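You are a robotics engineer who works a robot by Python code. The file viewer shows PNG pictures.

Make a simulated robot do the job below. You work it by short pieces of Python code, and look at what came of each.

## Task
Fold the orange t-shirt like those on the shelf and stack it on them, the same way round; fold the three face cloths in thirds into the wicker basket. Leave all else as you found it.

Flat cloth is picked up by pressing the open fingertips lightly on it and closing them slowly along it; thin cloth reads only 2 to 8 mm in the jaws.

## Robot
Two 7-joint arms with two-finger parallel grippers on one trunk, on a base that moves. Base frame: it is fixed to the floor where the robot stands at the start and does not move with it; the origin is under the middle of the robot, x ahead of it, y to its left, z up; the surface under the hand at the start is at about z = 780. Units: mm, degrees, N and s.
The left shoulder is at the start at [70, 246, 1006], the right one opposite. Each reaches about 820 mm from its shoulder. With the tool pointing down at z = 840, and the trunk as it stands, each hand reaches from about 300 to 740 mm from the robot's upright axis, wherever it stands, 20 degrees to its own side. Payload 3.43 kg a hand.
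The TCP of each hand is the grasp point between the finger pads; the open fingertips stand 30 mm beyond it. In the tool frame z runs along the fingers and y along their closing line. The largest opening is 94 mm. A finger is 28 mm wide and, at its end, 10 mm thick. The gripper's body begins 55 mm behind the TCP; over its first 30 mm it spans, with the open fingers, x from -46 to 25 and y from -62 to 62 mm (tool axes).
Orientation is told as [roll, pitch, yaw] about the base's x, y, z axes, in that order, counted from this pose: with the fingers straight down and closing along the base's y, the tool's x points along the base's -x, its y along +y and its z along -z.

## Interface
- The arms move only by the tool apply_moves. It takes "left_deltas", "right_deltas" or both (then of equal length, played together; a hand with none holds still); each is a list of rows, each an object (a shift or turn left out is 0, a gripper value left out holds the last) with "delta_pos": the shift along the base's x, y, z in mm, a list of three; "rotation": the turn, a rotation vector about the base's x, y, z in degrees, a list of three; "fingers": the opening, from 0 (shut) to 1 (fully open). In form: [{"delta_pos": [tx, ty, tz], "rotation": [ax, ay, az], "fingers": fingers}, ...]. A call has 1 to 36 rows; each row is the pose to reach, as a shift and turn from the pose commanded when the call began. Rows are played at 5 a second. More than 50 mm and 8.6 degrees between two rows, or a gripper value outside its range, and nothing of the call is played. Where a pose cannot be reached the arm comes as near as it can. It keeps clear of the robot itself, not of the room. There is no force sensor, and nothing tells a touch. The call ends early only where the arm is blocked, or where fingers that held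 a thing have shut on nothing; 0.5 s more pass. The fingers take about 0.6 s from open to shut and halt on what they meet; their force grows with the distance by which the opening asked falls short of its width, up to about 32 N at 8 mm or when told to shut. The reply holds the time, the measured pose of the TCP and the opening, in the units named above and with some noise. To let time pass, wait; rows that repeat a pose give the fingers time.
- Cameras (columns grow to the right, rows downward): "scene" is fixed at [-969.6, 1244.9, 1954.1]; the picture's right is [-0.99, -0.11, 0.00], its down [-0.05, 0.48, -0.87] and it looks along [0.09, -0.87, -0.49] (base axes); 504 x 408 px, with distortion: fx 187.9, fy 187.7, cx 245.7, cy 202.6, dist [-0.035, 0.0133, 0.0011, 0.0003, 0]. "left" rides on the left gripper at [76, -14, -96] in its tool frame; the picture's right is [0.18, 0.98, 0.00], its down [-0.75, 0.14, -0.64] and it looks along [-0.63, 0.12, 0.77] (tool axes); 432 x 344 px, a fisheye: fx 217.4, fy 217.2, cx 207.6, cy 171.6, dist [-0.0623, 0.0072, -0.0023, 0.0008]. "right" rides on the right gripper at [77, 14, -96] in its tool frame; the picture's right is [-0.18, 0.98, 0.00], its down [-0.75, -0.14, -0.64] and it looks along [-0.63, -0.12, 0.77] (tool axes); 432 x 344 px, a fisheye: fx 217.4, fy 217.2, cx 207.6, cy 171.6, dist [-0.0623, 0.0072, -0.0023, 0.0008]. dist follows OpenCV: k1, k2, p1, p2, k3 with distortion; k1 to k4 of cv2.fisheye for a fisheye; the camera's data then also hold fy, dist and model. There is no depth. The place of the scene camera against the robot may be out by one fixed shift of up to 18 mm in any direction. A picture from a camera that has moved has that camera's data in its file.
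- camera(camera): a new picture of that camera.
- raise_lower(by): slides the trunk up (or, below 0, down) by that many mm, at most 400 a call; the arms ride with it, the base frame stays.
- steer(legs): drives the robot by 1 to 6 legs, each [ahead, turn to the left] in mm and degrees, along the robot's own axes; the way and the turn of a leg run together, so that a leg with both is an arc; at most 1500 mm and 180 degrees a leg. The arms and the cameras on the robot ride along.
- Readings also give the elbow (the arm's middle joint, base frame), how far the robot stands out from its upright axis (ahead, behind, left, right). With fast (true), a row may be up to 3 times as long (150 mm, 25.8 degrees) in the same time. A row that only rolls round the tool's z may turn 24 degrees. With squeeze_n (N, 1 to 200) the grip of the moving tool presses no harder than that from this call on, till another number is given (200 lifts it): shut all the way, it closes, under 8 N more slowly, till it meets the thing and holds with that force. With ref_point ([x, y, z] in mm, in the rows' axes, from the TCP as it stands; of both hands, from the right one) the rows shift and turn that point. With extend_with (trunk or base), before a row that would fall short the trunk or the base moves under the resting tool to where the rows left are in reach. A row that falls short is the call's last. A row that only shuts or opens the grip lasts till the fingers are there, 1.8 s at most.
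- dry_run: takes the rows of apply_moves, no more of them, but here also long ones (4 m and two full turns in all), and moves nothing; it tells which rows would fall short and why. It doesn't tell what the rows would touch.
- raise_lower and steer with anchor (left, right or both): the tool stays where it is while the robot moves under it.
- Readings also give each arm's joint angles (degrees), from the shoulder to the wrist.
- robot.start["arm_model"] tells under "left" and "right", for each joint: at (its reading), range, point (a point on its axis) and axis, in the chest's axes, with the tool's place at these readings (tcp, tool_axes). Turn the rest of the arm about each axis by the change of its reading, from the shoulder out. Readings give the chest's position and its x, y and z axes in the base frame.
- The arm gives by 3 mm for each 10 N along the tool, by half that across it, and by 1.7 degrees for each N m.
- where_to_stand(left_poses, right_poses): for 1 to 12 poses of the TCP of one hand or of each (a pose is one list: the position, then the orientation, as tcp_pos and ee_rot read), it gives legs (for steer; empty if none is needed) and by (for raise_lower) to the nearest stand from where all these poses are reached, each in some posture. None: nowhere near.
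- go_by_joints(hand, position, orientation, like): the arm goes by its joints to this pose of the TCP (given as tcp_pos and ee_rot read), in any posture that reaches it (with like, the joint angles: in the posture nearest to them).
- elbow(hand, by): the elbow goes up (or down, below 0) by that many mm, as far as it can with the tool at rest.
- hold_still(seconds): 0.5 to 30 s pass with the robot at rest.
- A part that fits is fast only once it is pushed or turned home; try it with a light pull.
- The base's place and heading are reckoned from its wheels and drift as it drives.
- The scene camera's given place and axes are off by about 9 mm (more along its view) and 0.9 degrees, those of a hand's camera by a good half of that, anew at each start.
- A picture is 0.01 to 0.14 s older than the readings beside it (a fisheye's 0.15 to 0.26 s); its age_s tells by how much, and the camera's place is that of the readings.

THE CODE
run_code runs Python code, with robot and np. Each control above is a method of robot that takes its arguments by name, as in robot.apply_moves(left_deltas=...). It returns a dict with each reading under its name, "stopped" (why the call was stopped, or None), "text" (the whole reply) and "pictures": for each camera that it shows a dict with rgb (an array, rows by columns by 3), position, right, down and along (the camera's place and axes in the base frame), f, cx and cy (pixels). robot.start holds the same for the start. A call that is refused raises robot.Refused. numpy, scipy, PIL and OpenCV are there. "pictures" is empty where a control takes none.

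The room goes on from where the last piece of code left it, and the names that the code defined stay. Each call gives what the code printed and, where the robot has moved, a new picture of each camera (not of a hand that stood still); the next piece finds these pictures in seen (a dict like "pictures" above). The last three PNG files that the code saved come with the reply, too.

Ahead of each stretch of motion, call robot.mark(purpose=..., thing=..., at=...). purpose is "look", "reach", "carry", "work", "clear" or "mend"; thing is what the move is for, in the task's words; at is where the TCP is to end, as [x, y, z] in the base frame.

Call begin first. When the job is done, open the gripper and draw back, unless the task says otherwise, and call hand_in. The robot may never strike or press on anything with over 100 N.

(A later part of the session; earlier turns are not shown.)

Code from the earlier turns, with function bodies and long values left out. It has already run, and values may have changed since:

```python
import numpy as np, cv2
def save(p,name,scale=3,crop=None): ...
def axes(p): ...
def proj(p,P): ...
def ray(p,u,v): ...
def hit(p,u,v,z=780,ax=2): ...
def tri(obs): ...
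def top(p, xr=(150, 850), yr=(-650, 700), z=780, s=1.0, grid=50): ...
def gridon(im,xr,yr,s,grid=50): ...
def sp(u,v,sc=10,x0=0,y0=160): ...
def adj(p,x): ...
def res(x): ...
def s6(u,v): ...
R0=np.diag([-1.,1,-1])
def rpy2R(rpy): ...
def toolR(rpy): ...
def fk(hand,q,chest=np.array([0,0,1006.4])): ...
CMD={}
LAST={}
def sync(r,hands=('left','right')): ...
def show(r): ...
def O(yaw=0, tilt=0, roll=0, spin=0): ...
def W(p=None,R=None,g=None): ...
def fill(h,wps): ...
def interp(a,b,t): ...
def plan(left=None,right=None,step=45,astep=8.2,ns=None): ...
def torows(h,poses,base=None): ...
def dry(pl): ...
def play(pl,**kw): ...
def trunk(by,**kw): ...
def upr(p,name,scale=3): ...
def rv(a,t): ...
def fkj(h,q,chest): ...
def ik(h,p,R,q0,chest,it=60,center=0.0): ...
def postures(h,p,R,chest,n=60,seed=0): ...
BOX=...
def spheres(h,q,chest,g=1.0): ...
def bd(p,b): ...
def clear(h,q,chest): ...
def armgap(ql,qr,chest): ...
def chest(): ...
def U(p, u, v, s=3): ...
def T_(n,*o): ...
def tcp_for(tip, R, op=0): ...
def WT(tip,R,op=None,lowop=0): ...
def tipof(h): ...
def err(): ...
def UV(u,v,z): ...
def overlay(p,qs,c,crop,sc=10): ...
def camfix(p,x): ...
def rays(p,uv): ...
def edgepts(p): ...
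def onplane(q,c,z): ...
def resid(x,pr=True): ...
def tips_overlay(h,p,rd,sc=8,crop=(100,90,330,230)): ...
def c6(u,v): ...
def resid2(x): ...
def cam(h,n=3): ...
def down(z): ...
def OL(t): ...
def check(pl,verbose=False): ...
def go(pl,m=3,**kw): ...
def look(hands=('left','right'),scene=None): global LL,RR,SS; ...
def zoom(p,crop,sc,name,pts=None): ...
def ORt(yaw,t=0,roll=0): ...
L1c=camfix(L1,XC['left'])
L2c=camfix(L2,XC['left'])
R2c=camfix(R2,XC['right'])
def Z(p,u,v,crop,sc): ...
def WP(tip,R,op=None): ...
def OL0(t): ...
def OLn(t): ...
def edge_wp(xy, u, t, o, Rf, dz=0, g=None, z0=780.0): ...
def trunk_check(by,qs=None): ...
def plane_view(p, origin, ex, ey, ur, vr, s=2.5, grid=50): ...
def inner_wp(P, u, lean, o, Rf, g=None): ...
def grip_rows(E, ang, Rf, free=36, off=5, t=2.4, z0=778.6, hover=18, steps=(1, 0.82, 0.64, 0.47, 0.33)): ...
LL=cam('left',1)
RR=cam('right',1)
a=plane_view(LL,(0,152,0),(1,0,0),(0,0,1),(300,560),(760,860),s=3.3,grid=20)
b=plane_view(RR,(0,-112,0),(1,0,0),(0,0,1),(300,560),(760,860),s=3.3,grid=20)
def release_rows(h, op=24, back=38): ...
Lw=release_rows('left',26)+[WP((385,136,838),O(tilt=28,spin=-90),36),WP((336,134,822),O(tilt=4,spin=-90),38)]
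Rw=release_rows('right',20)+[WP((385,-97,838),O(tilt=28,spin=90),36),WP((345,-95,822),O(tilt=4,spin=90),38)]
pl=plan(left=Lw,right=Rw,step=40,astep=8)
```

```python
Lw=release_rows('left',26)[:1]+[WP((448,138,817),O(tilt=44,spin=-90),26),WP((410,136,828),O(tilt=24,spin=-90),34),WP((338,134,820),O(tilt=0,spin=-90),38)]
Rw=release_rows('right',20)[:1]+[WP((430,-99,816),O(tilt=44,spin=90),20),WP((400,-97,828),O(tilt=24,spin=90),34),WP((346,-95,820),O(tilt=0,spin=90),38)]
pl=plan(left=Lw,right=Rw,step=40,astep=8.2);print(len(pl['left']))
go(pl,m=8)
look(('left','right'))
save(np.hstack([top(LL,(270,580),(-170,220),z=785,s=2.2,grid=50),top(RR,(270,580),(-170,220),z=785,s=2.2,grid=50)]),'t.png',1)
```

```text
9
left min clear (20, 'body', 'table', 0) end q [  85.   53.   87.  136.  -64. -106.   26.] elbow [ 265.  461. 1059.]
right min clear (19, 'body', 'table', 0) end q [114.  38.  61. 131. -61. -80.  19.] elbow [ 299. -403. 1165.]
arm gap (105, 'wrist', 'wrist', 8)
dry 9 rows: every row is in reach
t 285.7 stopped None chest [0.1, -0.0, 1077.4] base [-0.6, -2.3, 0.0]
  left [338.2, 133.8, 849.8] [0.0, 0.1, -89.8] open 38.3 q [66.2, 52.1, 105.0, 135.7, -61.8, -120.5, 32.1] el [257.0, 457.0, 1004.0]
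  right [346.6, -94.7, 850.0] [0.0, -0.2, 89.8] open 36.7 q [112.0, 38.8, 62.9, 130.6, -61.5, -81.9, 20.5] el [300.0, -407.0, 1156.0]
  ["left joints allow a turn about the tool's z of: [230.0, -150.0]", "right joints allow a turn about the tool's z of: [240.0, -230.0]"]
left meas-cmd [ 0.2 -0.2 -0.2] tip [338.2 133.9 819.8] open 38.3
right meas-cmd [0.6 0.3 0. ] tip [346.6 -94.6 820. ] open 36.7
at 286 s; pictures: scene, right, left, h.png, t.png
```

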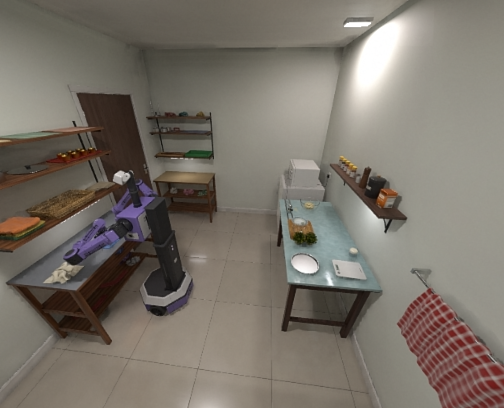

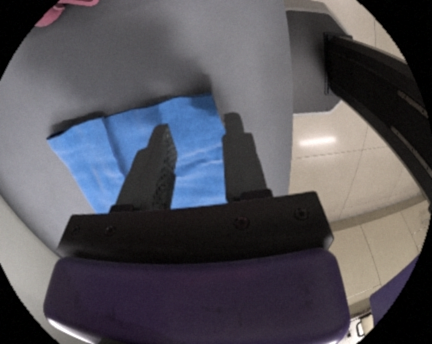

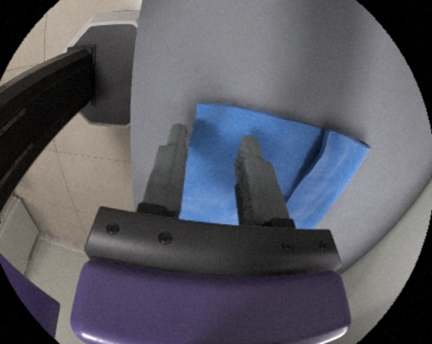

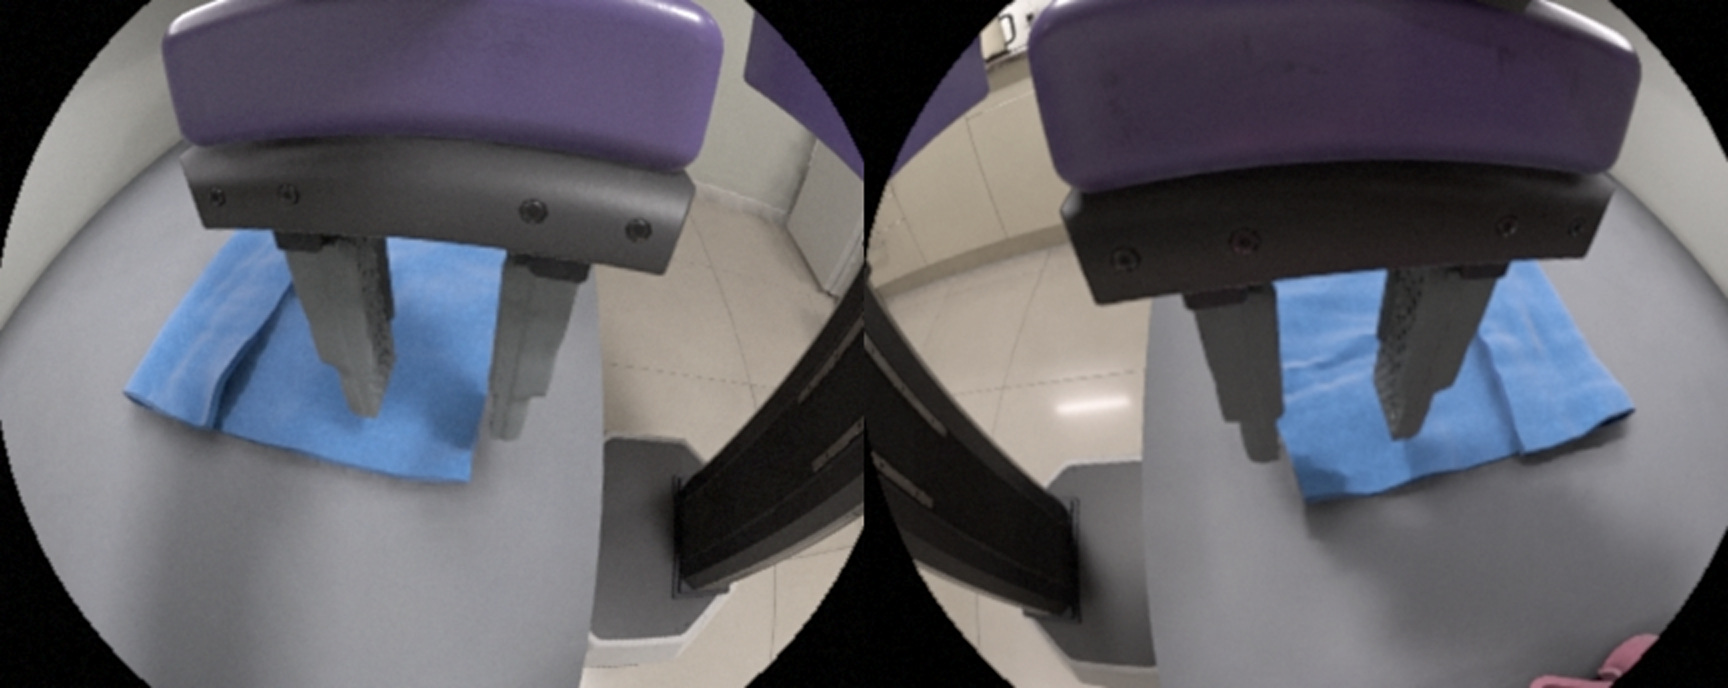

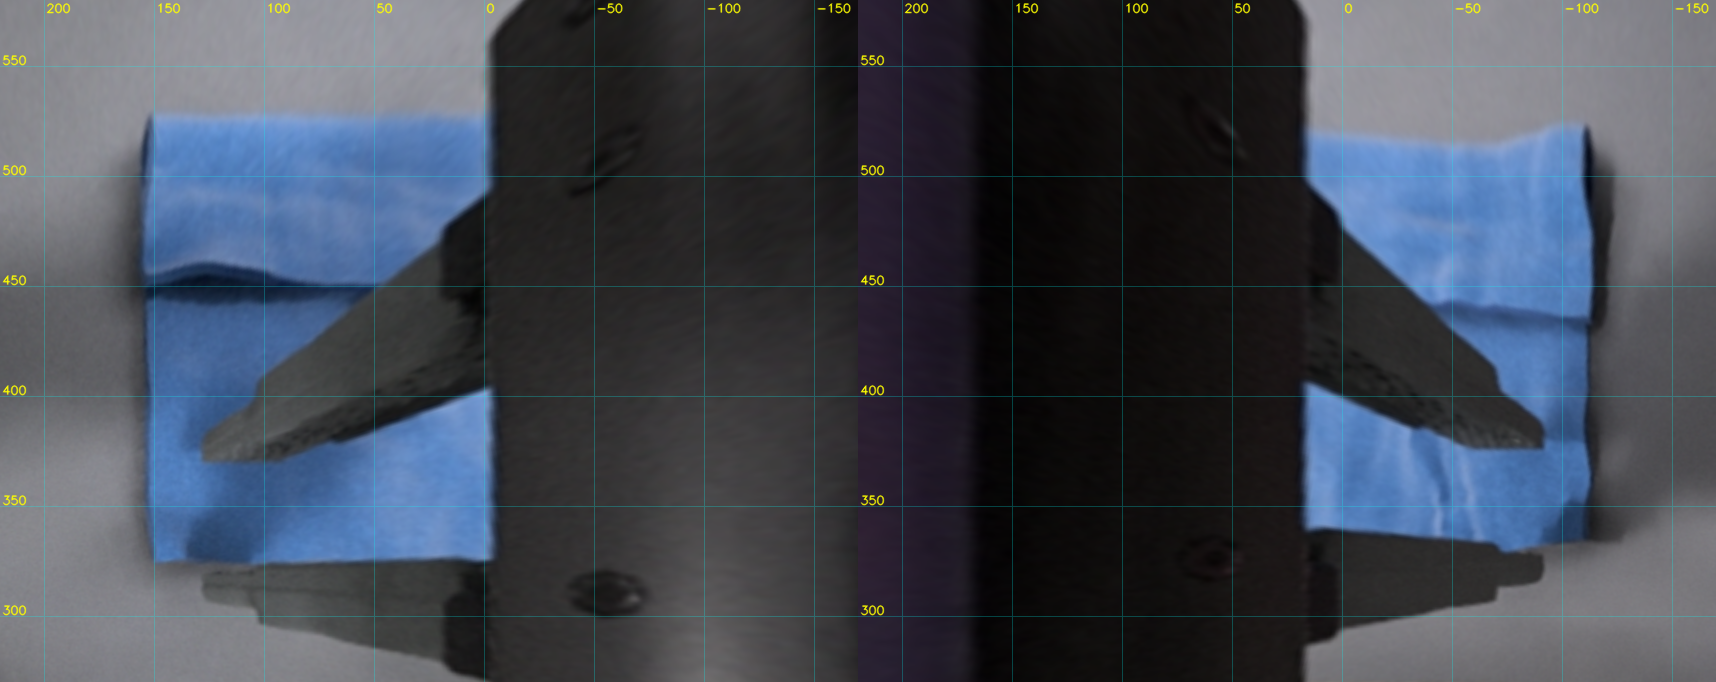

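```python
Lw=grip_rows((324,135),180,O(spin=-90),free=32,off=6)
Rw=grip_rows((332,-95),180,O(spin=90),free=32,off=7)
pl=plan(left=Lw,right=Rw);print(len(pl['left']))
go(pl,m=8)
LL=cam('left',4);RR=cam('right',4)
zoom(LL,(130,130,310,290),5,'a.png');zoom(RR,(150,130,330,290),5,'b.png')
```

```text
7
left min clear (78, 'body', 'table', 5) end q [  76.   53.   88.  133.  -75. -104.   23.] elbow [ 262.  459. 1029.]
right min clear (78, 'body', 'table', 5) end q [108.  37.  59. 128. -72. -77.  21.] elbow [ 311. -398. 1138.]
arm gap (106, 'wrist', 'wrist', 0)
dry 7 rows: every row is in reach
t 287.7 stopped None chest [-2.4, 0.0, 1076.9] base [-0.6, -2.3, 0.0]
  left [349.1, 134.2, 813.0] [2.4, 0.2, -90.2] open 5.4 q [61.0, 51.7, 103.2, 133.2, -73.4, -115.8, 26.8] el [250.0, 456.0, 985.0]
  right [356.8, -94.3, 813.2] [-2.3, -0.4, 90.1] open 5.7 q [107.2, 37.3, 60.2, 128.4, -71.2, -78.1, 20.7] el [309.0, -401.0, 1135.0]
  ["left joints allow a turn about the tool's z of: [210.0, -150.0]", "right joints allow a turn about the tool's z of: [230.0, -200.0]"]
left meas-cmd [-3.6 -0.8  2.5] tip [350.4 134.3 783. ] open 5.4
right meas-cmd [-3.9  0.7  2.7] tip [358.  -94.1 783.2] open 5.7
at 288 s; pictures: scene, right, left, a.png, b.png
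```

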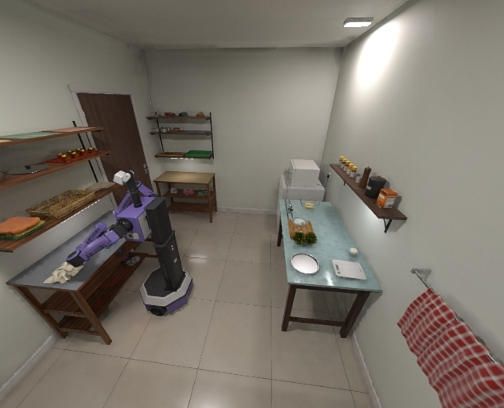

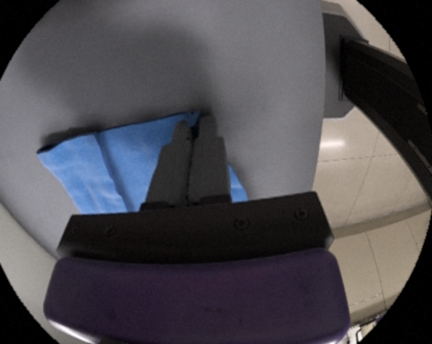

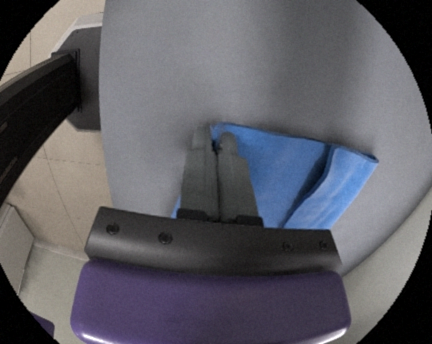

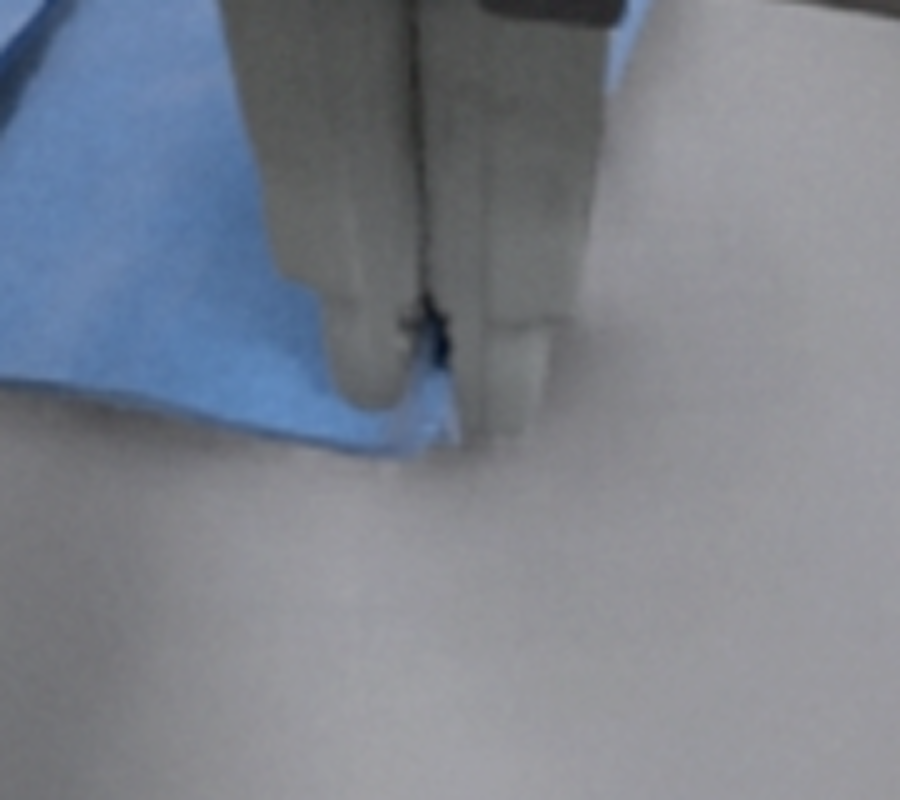

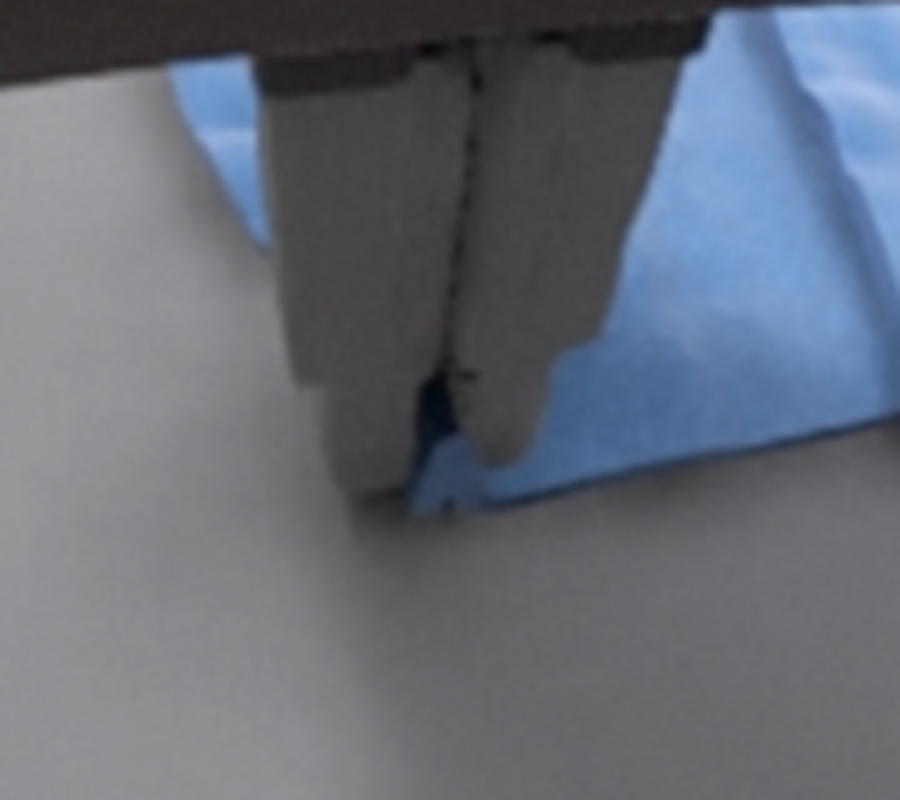

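```python
def fold2(h,y,xs,xe,zs=(812,834,838,824,808),tl=(-7,-18,-28,-38,-45),fr=(0.13,0.34,0.55,0.8,1.0)):
    sp_=-90 if h=='left' else 90
    return [WP((xs+(xe-xs)*f,y,z),O(tilt=t,spin=sp_)) for f,z,t in zip(fr,zs,tl)]
Lw=fold2('left',136,353,493);Rw=fold2('right',-96,361,489)
pl=plan(left=Lw,right=Rw,step=28,astep=8.2);print(len(pl['left']))
robot.mark(purpose='work',thing='blue face cloth',at=[514,136,829])
go(pl,m=6)
look(('left','right'))
a=plane_view(LL,(0,152,0),(1,0,0),(0,0,1),(370,600),(760,860),s=3.6,grid=20);b=plane_view(RR,(0,-112,0),(1,0,0),(0,0,1),(370,600),(760,860),s=3.6,grid=20)
save(np.vstack([a,b]),'t.png',1)
```

```text
10
left min clear (8, 'wrist', 'shelf1', 5) end q [  90.   10.   61.   43.   10. -143.   -4.] elbow [ 357.  270. 1063.]
right min clear (8, 'wrist', 'shelf1', 5) end q [  92.    2.   52.   40.   17. -139.   -7.] elbow [ 358. -235. 1070.]
arm gap (107, 'wrist', 'wrist', 0)
dry 10 rows: every row is in reach
t 290.3 stopped None chest [-0.4, -0.0, 1077.6] base [-0.6, -2.3, 0.0]
  left [513.8, 135.7, 828.8] [-45.0, 0.3, -90.2] open 5.4 q [84.3, 12.5, 76.6, 44.5, 3.9, -152.1, 7.6] el [357.0, 281.0, 1042.0]
  right [510.2, -96.2, 829.6] [45.0, -0.1, 89.6] open 5.4 q [90.7, 4.7, 58.3, 41.7, 12.5, -139.4, -4.1] el [361.0, -245.0, 1066.0]
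  ["left joints allow a turn about the tool's z of: [190.0, -200.0]", "right joints allow a turn about the tool's z of: [200.0, -190.0]"]
left meas-cmd [-0.4 -0.3 -0.4] tip [492.6 135.9 807.6] open 5.4
right meas-cmd [-0.  -0.2  0.4] tip [489.  -96.  808.4] open 5.4
at 290 s; pictures: scene, right, left, h.png, t.png
```

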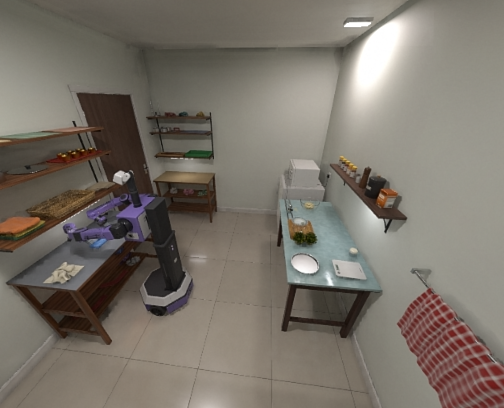

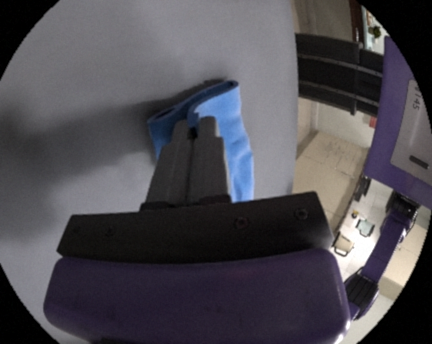

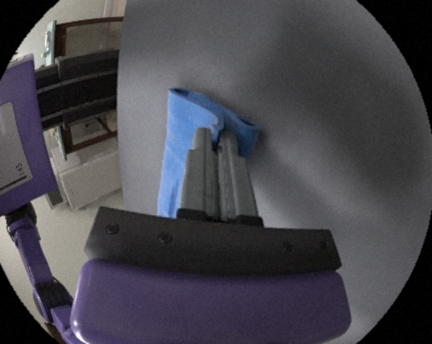

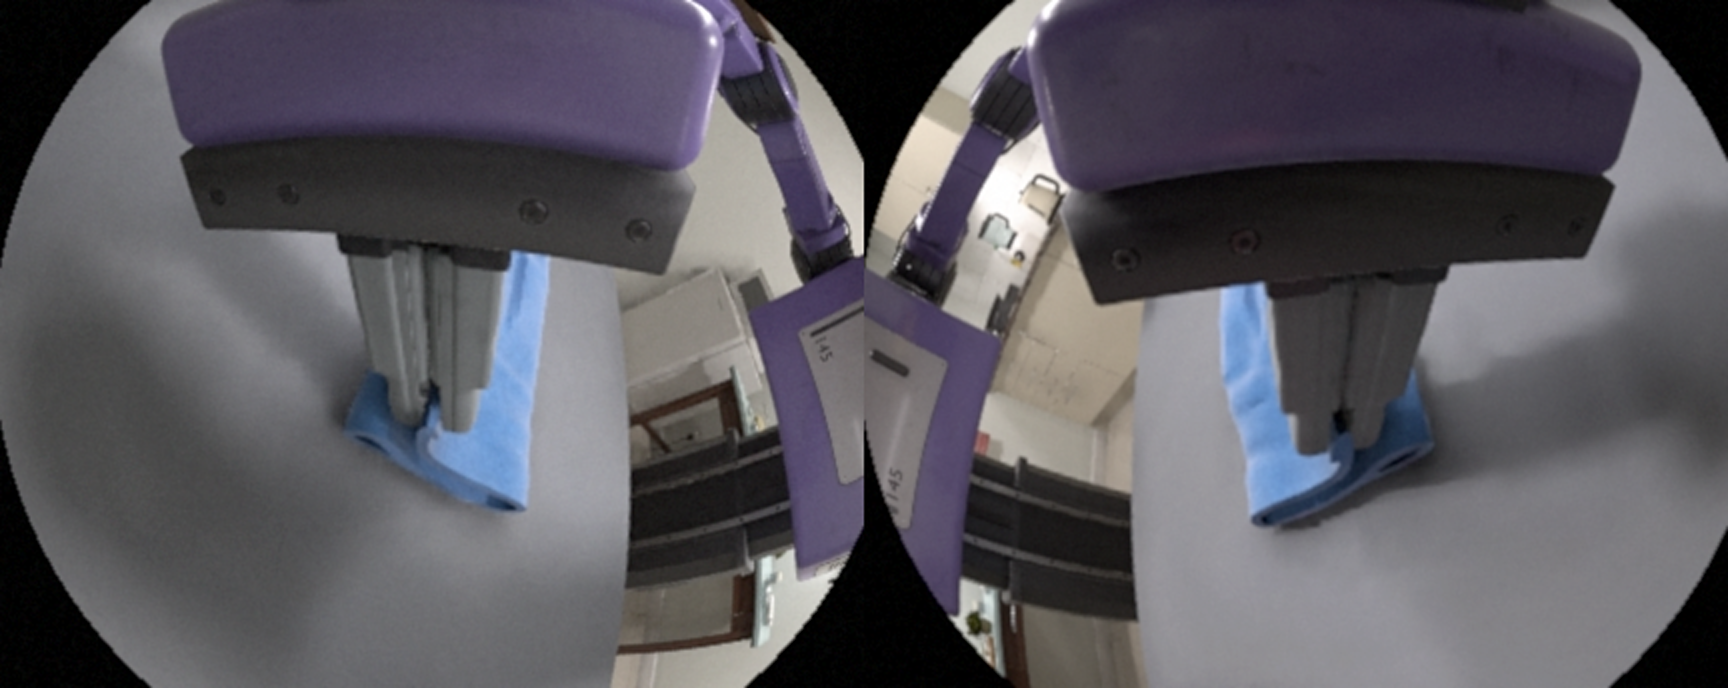

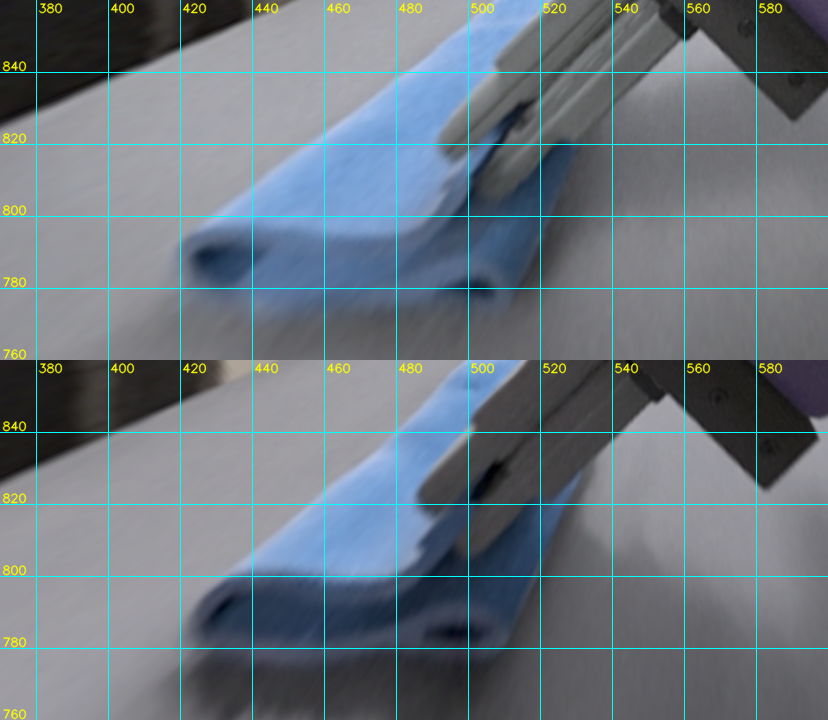

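```python
Lw=release_rows('left',26)[:1]+[WP((514,137,822),O(tilt=-36,spin=-90),28),WP((505,146,826),O(tilt=-10,roll=-10,spin=-55),38),WP((475,142,818),O(tilt=3,roll=-10,spin=0),42)]
Rw=release_rows('right',26)[:1]+[WP((510,-97,822),O(tilt=-36,spin=90),28),WP((503,-106,826),O(tilt=-10,roll=10,spin=55),38),WP((474,-102,818),O(tilt=3,roll=10,spin=0),42)]
pl=plan(left=Lw,right=Rw,step=40,astep=8.2);print(len(pl['left']))
robot.mark(purpose='reach',thing='blue face cloth',at=[473,140,815])
go(pl,m=5)
look(('left','right'))
save(np.hstack([top(LL,(380,580),(-170,220),z=790,s=2.2,grid=50),top(RR,(380,580),(-170,220),z=790,s=2.2,grid=50)]),'t.png',1)
```

```text
16
left min clear (1, 'wrist', 'shelf1', 8) end q [121.  41.  47. 111. -54. -62.  72.] elbow [ 279.  420. 1180.]
right min clear (-6, 'fore', 'shelf1', 5) end q [133.  21.  32. 110. -37. -44.  60.] elbow [ 289. -333. 1248.]
arm gap (108, 'wrist', 'wrist', 0)
dry 16 rows: every row is in reach
Traceback (most recent call last):
  File "code132", line 5, in <module>
    go(pl,m=5)
    ~~^^^^^^^^
  File "code26", line 18, in go
    if c<m or not d: raise RuntimeError('not played: clearance %s, dry %s'%(c,d))
                     ^^^^^^^^^^^^^^^^^^^^^^^^^^^^^^^^^^^^^^^^^^^^^^^^^^^^^^^^^^^^
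RuntimeError: not played: clearance -6, dry True
at 290 s; pictures: scene
```

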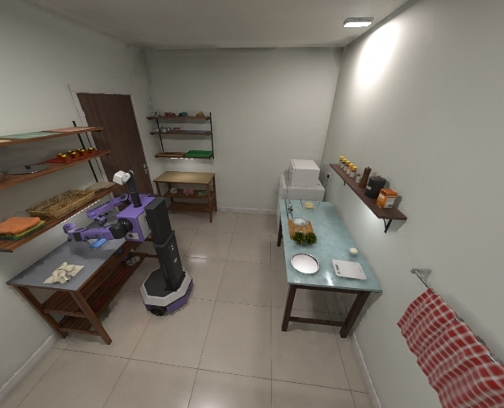

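```python
Lw=release_rows('left',26)[:1]+[WP((514,139,818),O(tilt=-39,roll=-3,spin=-90),28),WP((508,160,818),O(tilt=-16,roll=-24,spin=-62),38),WP((475,148,816),O(tilt=3,roll=-14,spin=0),42)]
Rw=release_rows('right',26)[:1]+[WP((510,-99,818),O(tilt=-39,roll=3,spin=90),28),WP((506,-120,818),O(tilt=-16,roll=24,spin=62),38),WP((474,-108,816),O(tilt=3,roll=14,spin=0),42)]
pl=plan(left=Lw,right=Rw,step=40,astep=8.2);print(len(pl['left']))
print(check(pl));dry(pl)
```

```text
15
left min clear (23, 'wrist', 'shelf1', 9) end q [116.  48.  52. 112. -56. -63.  70.] elbow [ 269.  444. 1154.]
right min clear (10, 'fore', 'shelf1', 3) end q [132.  25.  32. 111. -37. -42.  56.] elbow [ 286. -354. 1239.]
arm gap (108, 'wrist', 'wrist', 0)
10
dry 15 rows: every row is in reach
at 290 s; pictures: scene
```

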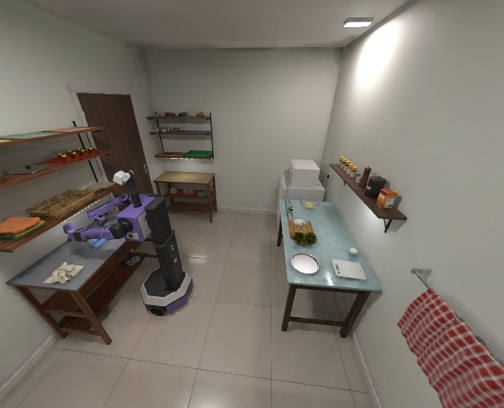

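```python
go(pl,m=5)
look(('left','right'))
save(np.hstack([top(LL,(380,580),(-170,220),z=790,s=2.2,grid=50),top(RR,(380,580),(-170,220),z=790,s=2.2,grid=50)]),'t.png',1)
```

```text
left min clear (23, 'wrist', 'shelf1', 9) end q [116.  48.  52. 112. -56. -63.  70.] elbow [ 269.  444. 1154.]
right min clear (10, 'fore', 'shelf1', 3) end q [132.  25.  32. 111. -37. -42.  56.] elbow [ 286. -354. 1239.]
arm gap (108, 'wrist', 'wrist', 0)
dry 15 rows: every row is in reach
t 294.1 stopped None chest [0.3, -0.0, 1077.7] base [-0.6, -2.3, 0.0]
  left [473.5, 154.8, 844.7] [-13.8, -2.9, 0.0] open 42.4 q [99.6, 53.1, 71.1, 112.1, -62.1, -75.9, 77.0] el [265.0, 461.0, 1101.0]
  right [473.1, -115.4, 844.8] [13.9, -3.4, -0.2] open 42.4 q [125.9, 32.7, 40.3, 111.0, -48.3, -49.2, 66.4] el [289.0, -387.0, 1208.0]
  ["left joints allow a turn about the tool's z of: [260.0, -190.0]", "right joints allow a turn about the tool's z of: [180.0, -260.0]"]
left meas-cmd [ 0.  -0.5 -0.4] tip [475.  147.6 815.6] open 42.4
right meas-cmd [ 0.6 -0.1 -0.3] tip [ 474.9 -108.2  815.7] open 42.4
at 294 s; pictures: scene, right, left, h.png, t.png
```

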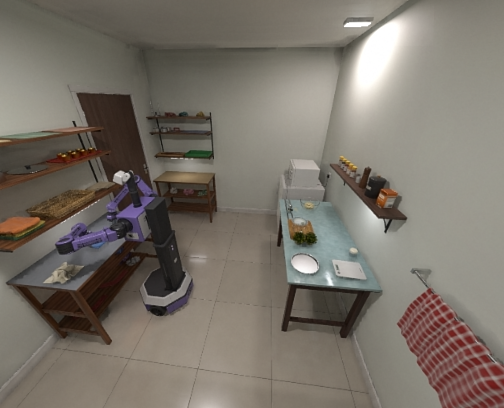

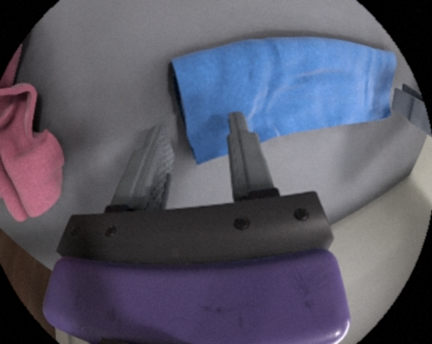

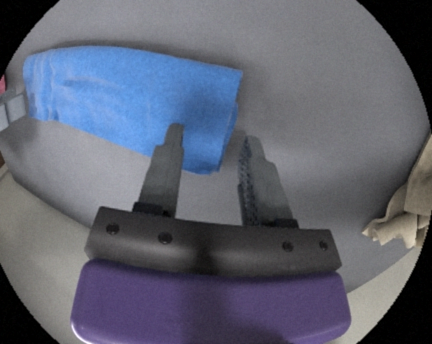

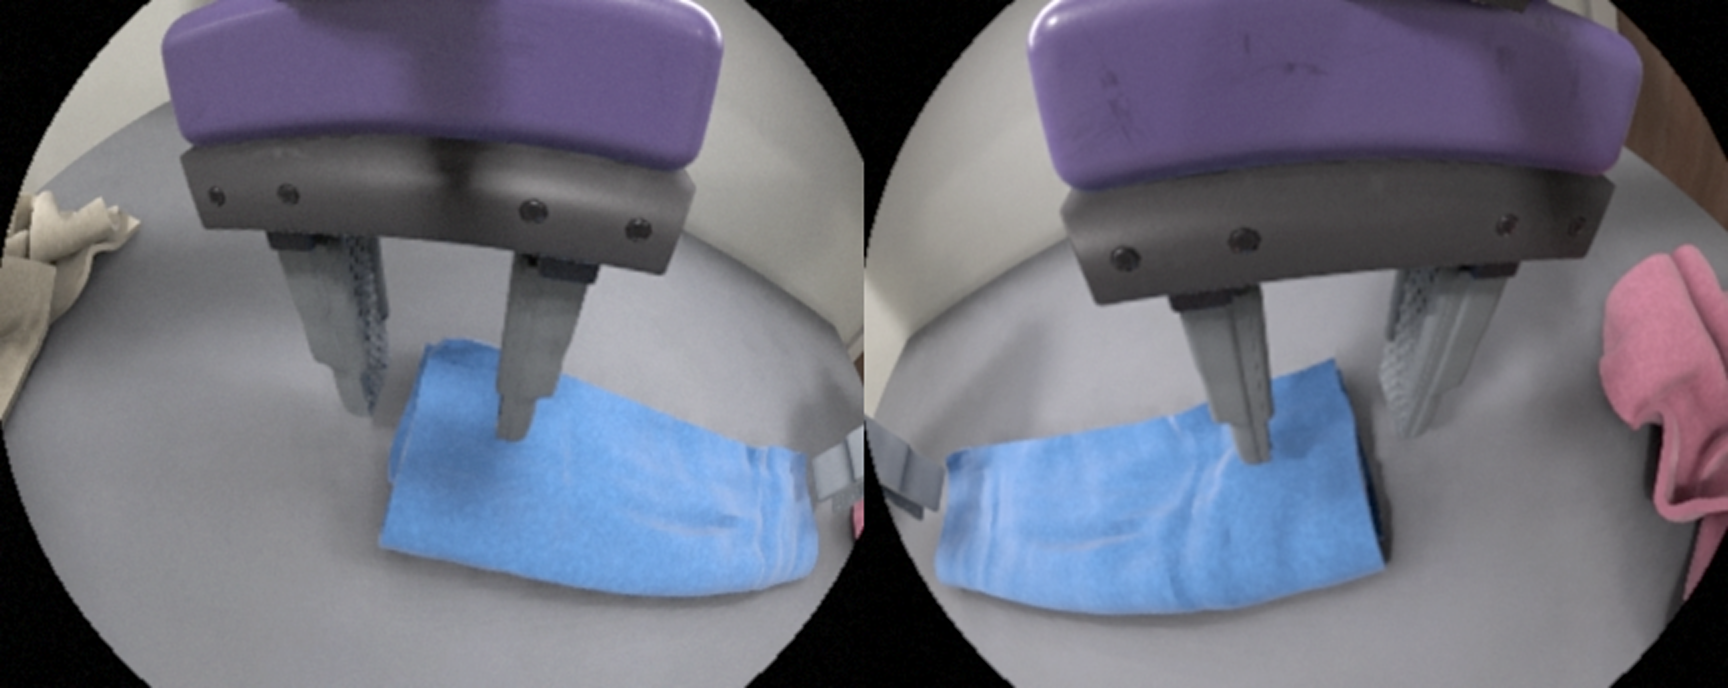

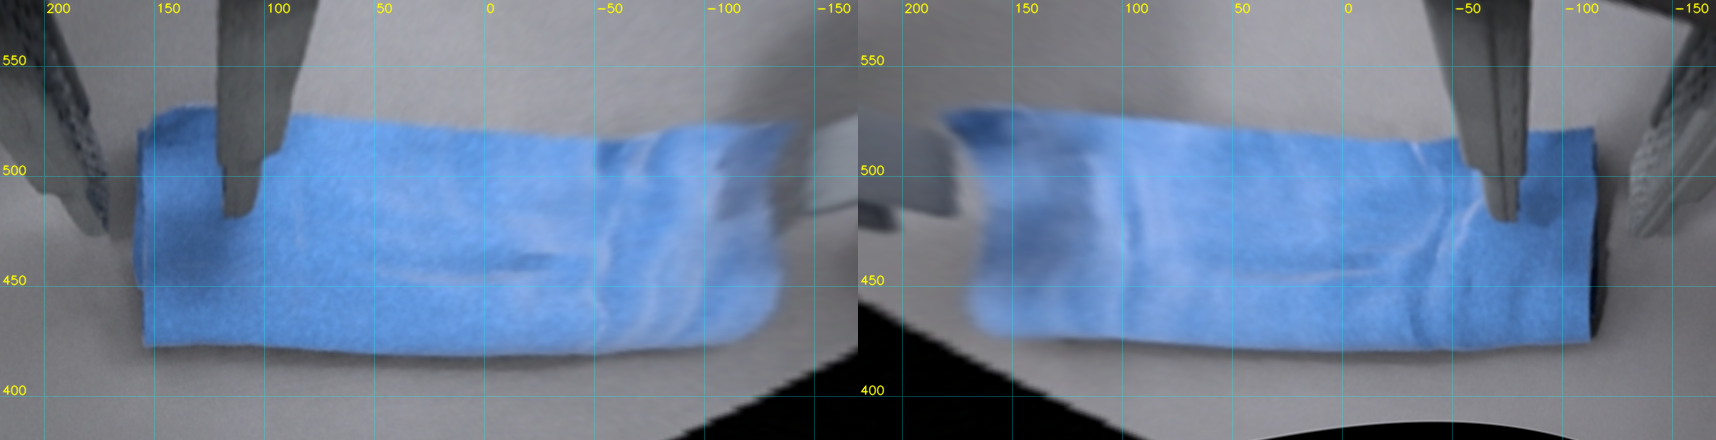

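```python
def end_rows(E,ang,Rf,free=40,off=5,t=8.,z0=778.8,hover=12):
    u=np.array([np.cos(np.radians(ang)),np.sin(np.radians(ang))]);xy=np.array(E,float)-free*u;o=free+off
    ws=[edge_wp(xy,u,t,o,Rf,dz=hover,z0=z0)]
    for oo in (o,o-7,o-14,o-20,20): ws.append(edge_wp(xy,u,t,oo,Rf,z0=z0))
    w=edge_wp(xy,u,t-0.8,16,Rf,z0=z0,dz=0.8);w['g']=0.;ws.append(w)
    return ws
Lw=end_rows((472,158),90,O());Rw=end_rows((472,-115),-90,O())
pl=plan(left=Lw,right=Rw);print(len(pl['left']))
go(pl,m=5)
LL=cam('left',4);RR=cam('right',4)
zoom(LL,(130,130,330,310),5,'a.png');zoom(RR,(130,130,330,310),5,'b.png')
```

```text
7
left min clear (48, 'wrist', 'shelf1', 0) end q [ 97.  49.  68. 108. -62. -70.  74.] elbow [ 282.  445. 1094.]
right min clear (48, 'wrist', 'shelf1', 0) end q [117.  31.  44. 106. -48. -49.  66.] elbow [ 311. -375. 1178.]
arm gap (129, 'body', 'body', 3)
dry 7 rows: every row is in reach
t 296.3 stopped None chest [-1.8, -0.2, 1077.6] base [-0.6, -2.3, 0.0]
  left [471.3, 134.1, 817.1] [-16.0, -0.2, -0.1] open 8.9 q [95.1, 49.3, 71.3, 108.5, -62.3, -72.2, 75.4] el [280.0, 447.0, 1087.0]
  right [472.3, -92.4, 818.1] [16.3, -0.5, -0.4] open 8.1 q [119.8, 29.1, 41.8, 106.7, -45.8, -46.6, 64.0] el [309.0, -370.0, 1189.0]
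  ["left joints allow a turn about the tool's z of: [250.0, -190.0]", "right joints allow a turn about the tool's z of: [180.0, -260.0]"]
left meas-cmd [-0.7  0.1  3.7] tip [471.4 125.8 788.3] open 8.9
right meas-cmd [ 0.3 -1.4  4.7] tip [472.6 -84.  789.3] open 8.1
at 296 s; pictures: scene, right, left, a.png, b.png
```

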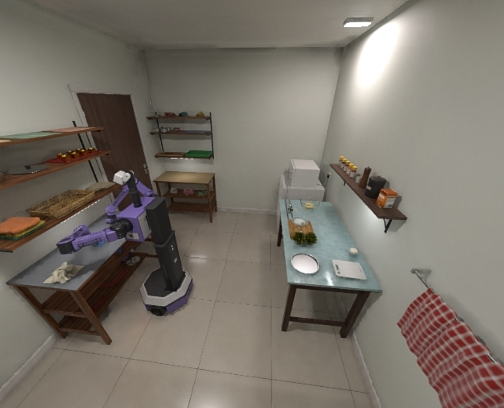

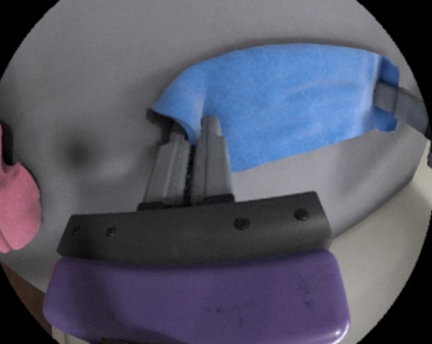

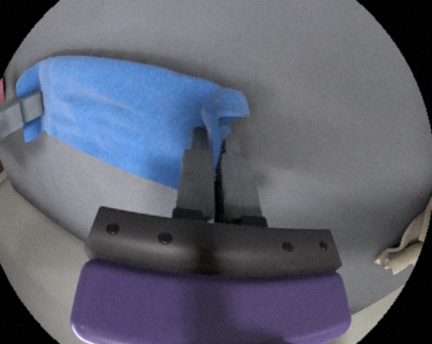

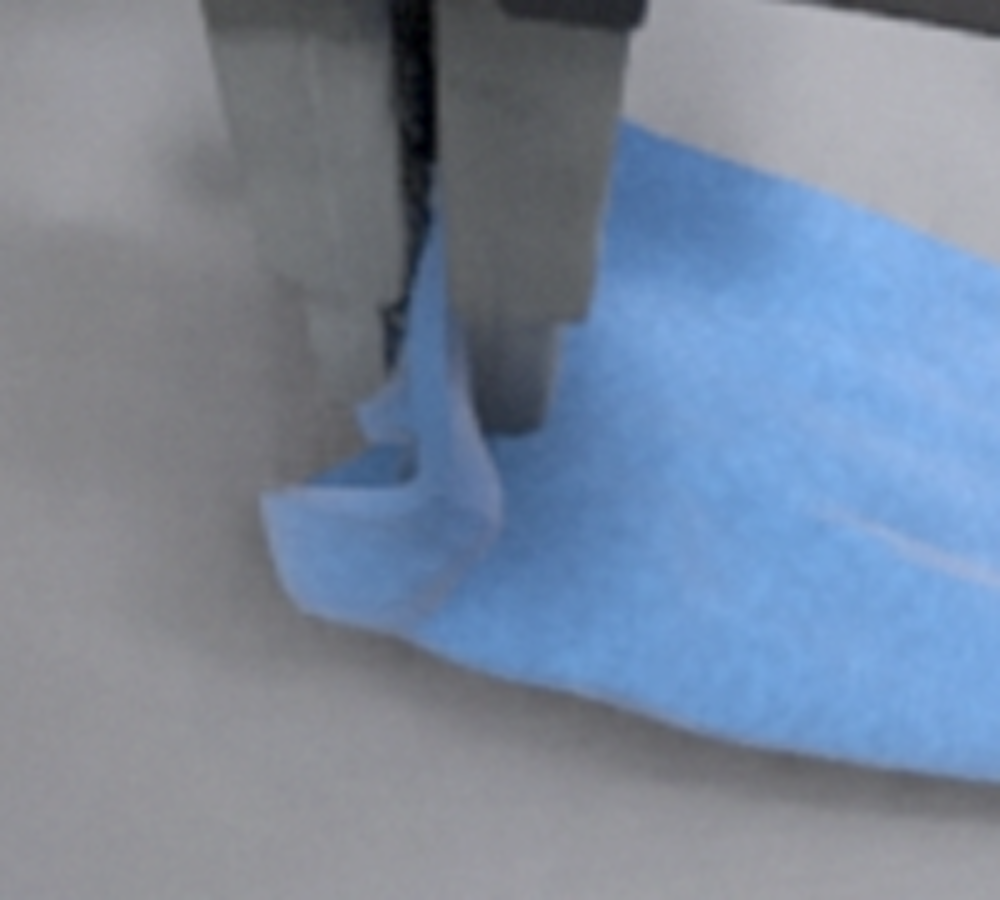

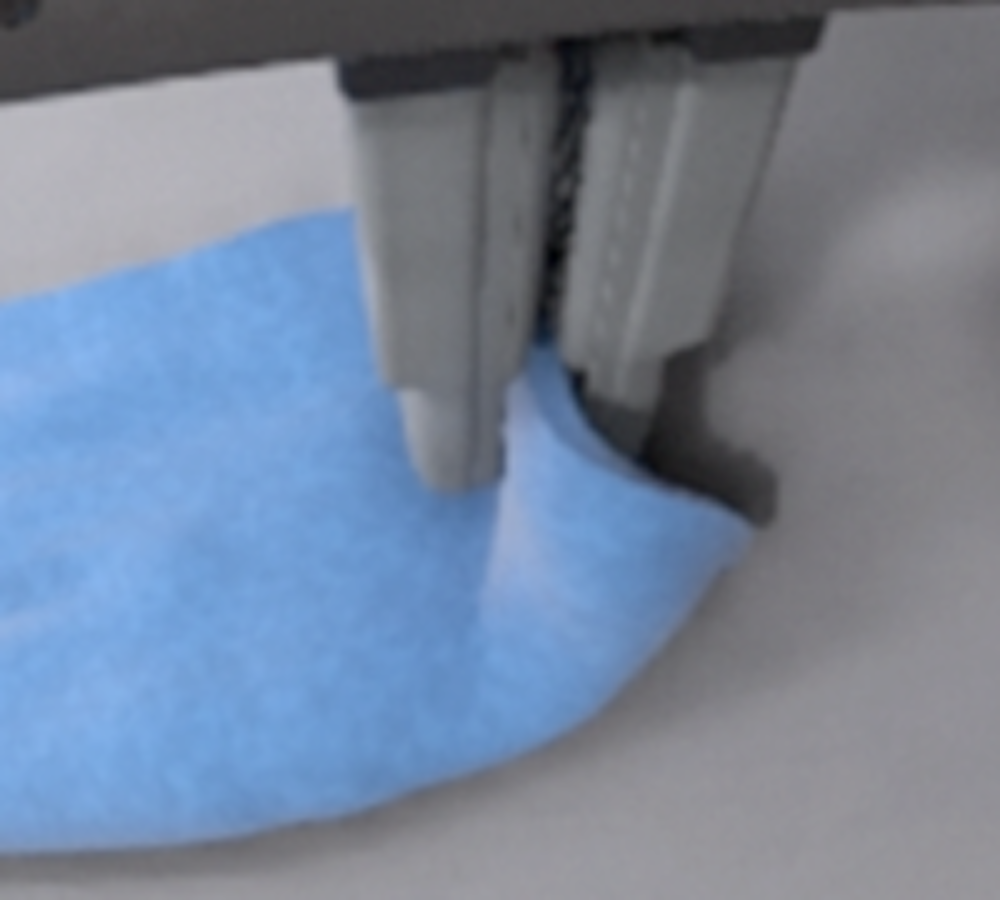

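```python
print(L2c['position'],R2c['position'],L1c['position'])
ims=[top(p,(520,830),(-180,280),z=1135,s=1.9,grid=50) for p in (L2c,R2c)]
ims2=[top(p,(520,830),(-180,280),z=1195,s=1.9,grid=50) for p in (L2c,R2c)]
save(np.vstack([np.hstack(ims),np.hstack(ims2)]),'t.png',1)
```

```text
[ 406.90895553  366.82102248 1389.49153277] [ 394.61467207 -129.22975349 1393.98665781] [ 316.16019544  362.44085322 1311.00812519]
at 296 s; pictures: t.png
```

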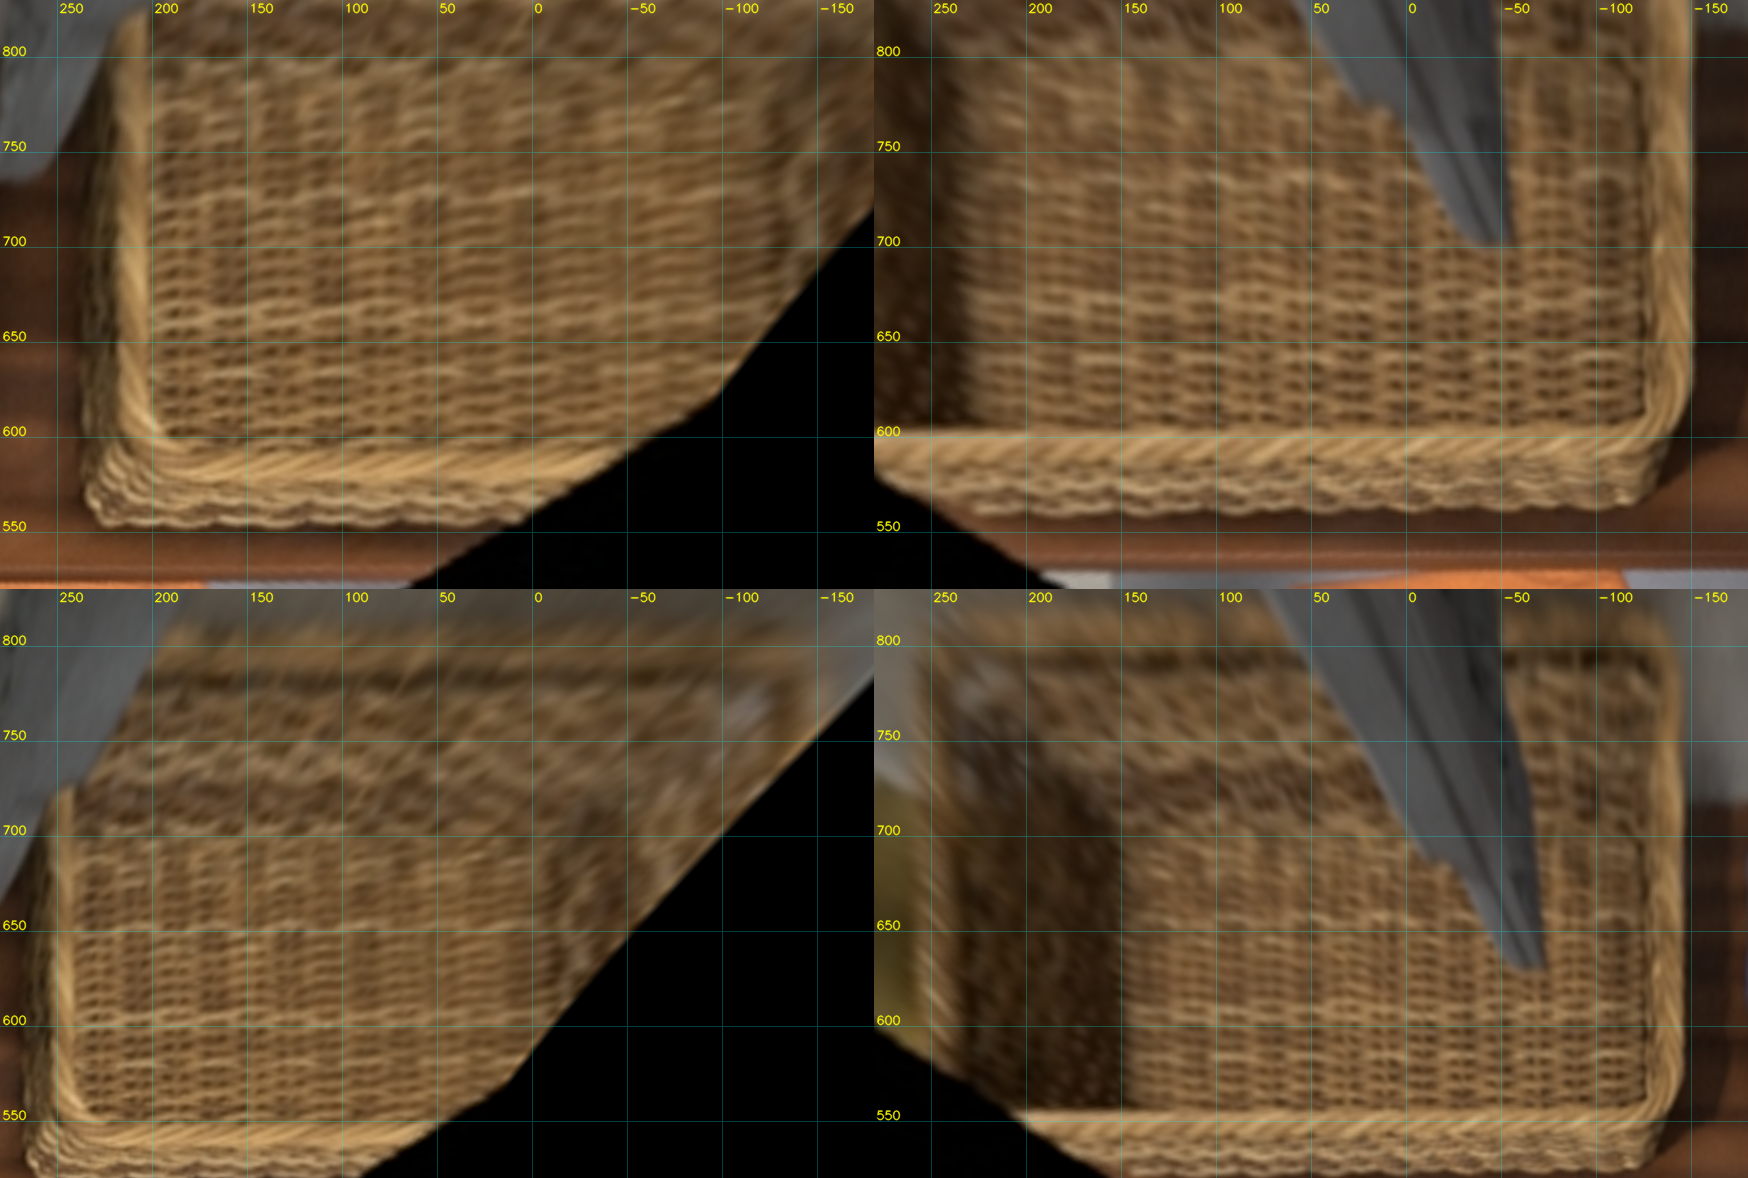

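```python
BOX.pop('basket',None)
BOX['bk_front']=((540,-145,1129),(557,254,1199));BOX['bk_back']=((790,-145,1129),(810,254,1199));BOX['bk_left']=((540,236,1129),(810,254,1199));BOX['bk_right']=((540,-145,1129),(810,-126,1199))
BOX['shelf1']=((535,-448,1104),(830,551,1129));BOX['stack']=((558,300,1129),(790,490,1210))
def both(x,yc,z,half,tilt,lean,op=None):
    return WP((x,yc+half,z),O(tilt=tilt,roll=-lean),op),WP((x,yc-half,z),O(tilt=tilt,roll=lean),op)
def plan2(lst,**kw): return plan(left=[a for a,b in lst],right=[b for a,b in lst],**kw)
pl=plan2([both(466,22,825,105,0,20),both(440,35,900,105,3,28),both(435,50,980,105,8,34)],step=35)
robot.mark(purpose='carry',thing='blue face cloth',at=[724,160,1170])
go(pl,m=8)
look(('left','right'))
print(trunk_check(178))
```

```text
left min clear (34, 'wrist', 'shelf1', 2) end q [112.  73.  81. 123. -39. -78.  67.] elbow [ 175.  514. 1116.]
right min clear (34, 'wrist', 'shelf1', 2) end q [133.  51.  58. 122. -38. -55.  67.] elbow [ 226. -455. 1205.]
arm gap (139, 'body', 'body', 0)
dry 8 rows: every row is in reach
t 298.6 stopped None chest [0.5, 0.1, 1076.6] base [-0.6, -2.3, 0.0]
  left [431.8, 171.7, 1004.3] [-33.6, -7.8, -0.1] open 7.6 q [109.1, 72.9, 84.5, 123.1, -39.1, -79.5, 68.6] el [178.0, 514.0, 1111.0]
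  right [432.4, -71.7, 1004.6] [34.0, -8.0, -0.3] open 7.3 q [138.7, 49.0, 52.7, 122.1, -34.5, -52.2, 64.0] el [221.0, -449.0, 1221.0]
  ["left joints allow a turn about the tool's z of: [250.0, -110.0]", "right joints allow a turn about the tool's z of: [180.0, -260.0]"]
left meas-cmd [ 0.3 -0.1 -0.3] tip [435.2 155.1 979.5] open 7.6
right meas-cmd [ 0.9  0.1 -0. ] tip [435.9 -54.9 980. ] open 7.3
left (59, 'body', 'shelf1', 64)
right (59, 'body', 'shelf1', 64)
59
at 299 s; pictures: scene, right, left, h.png
```

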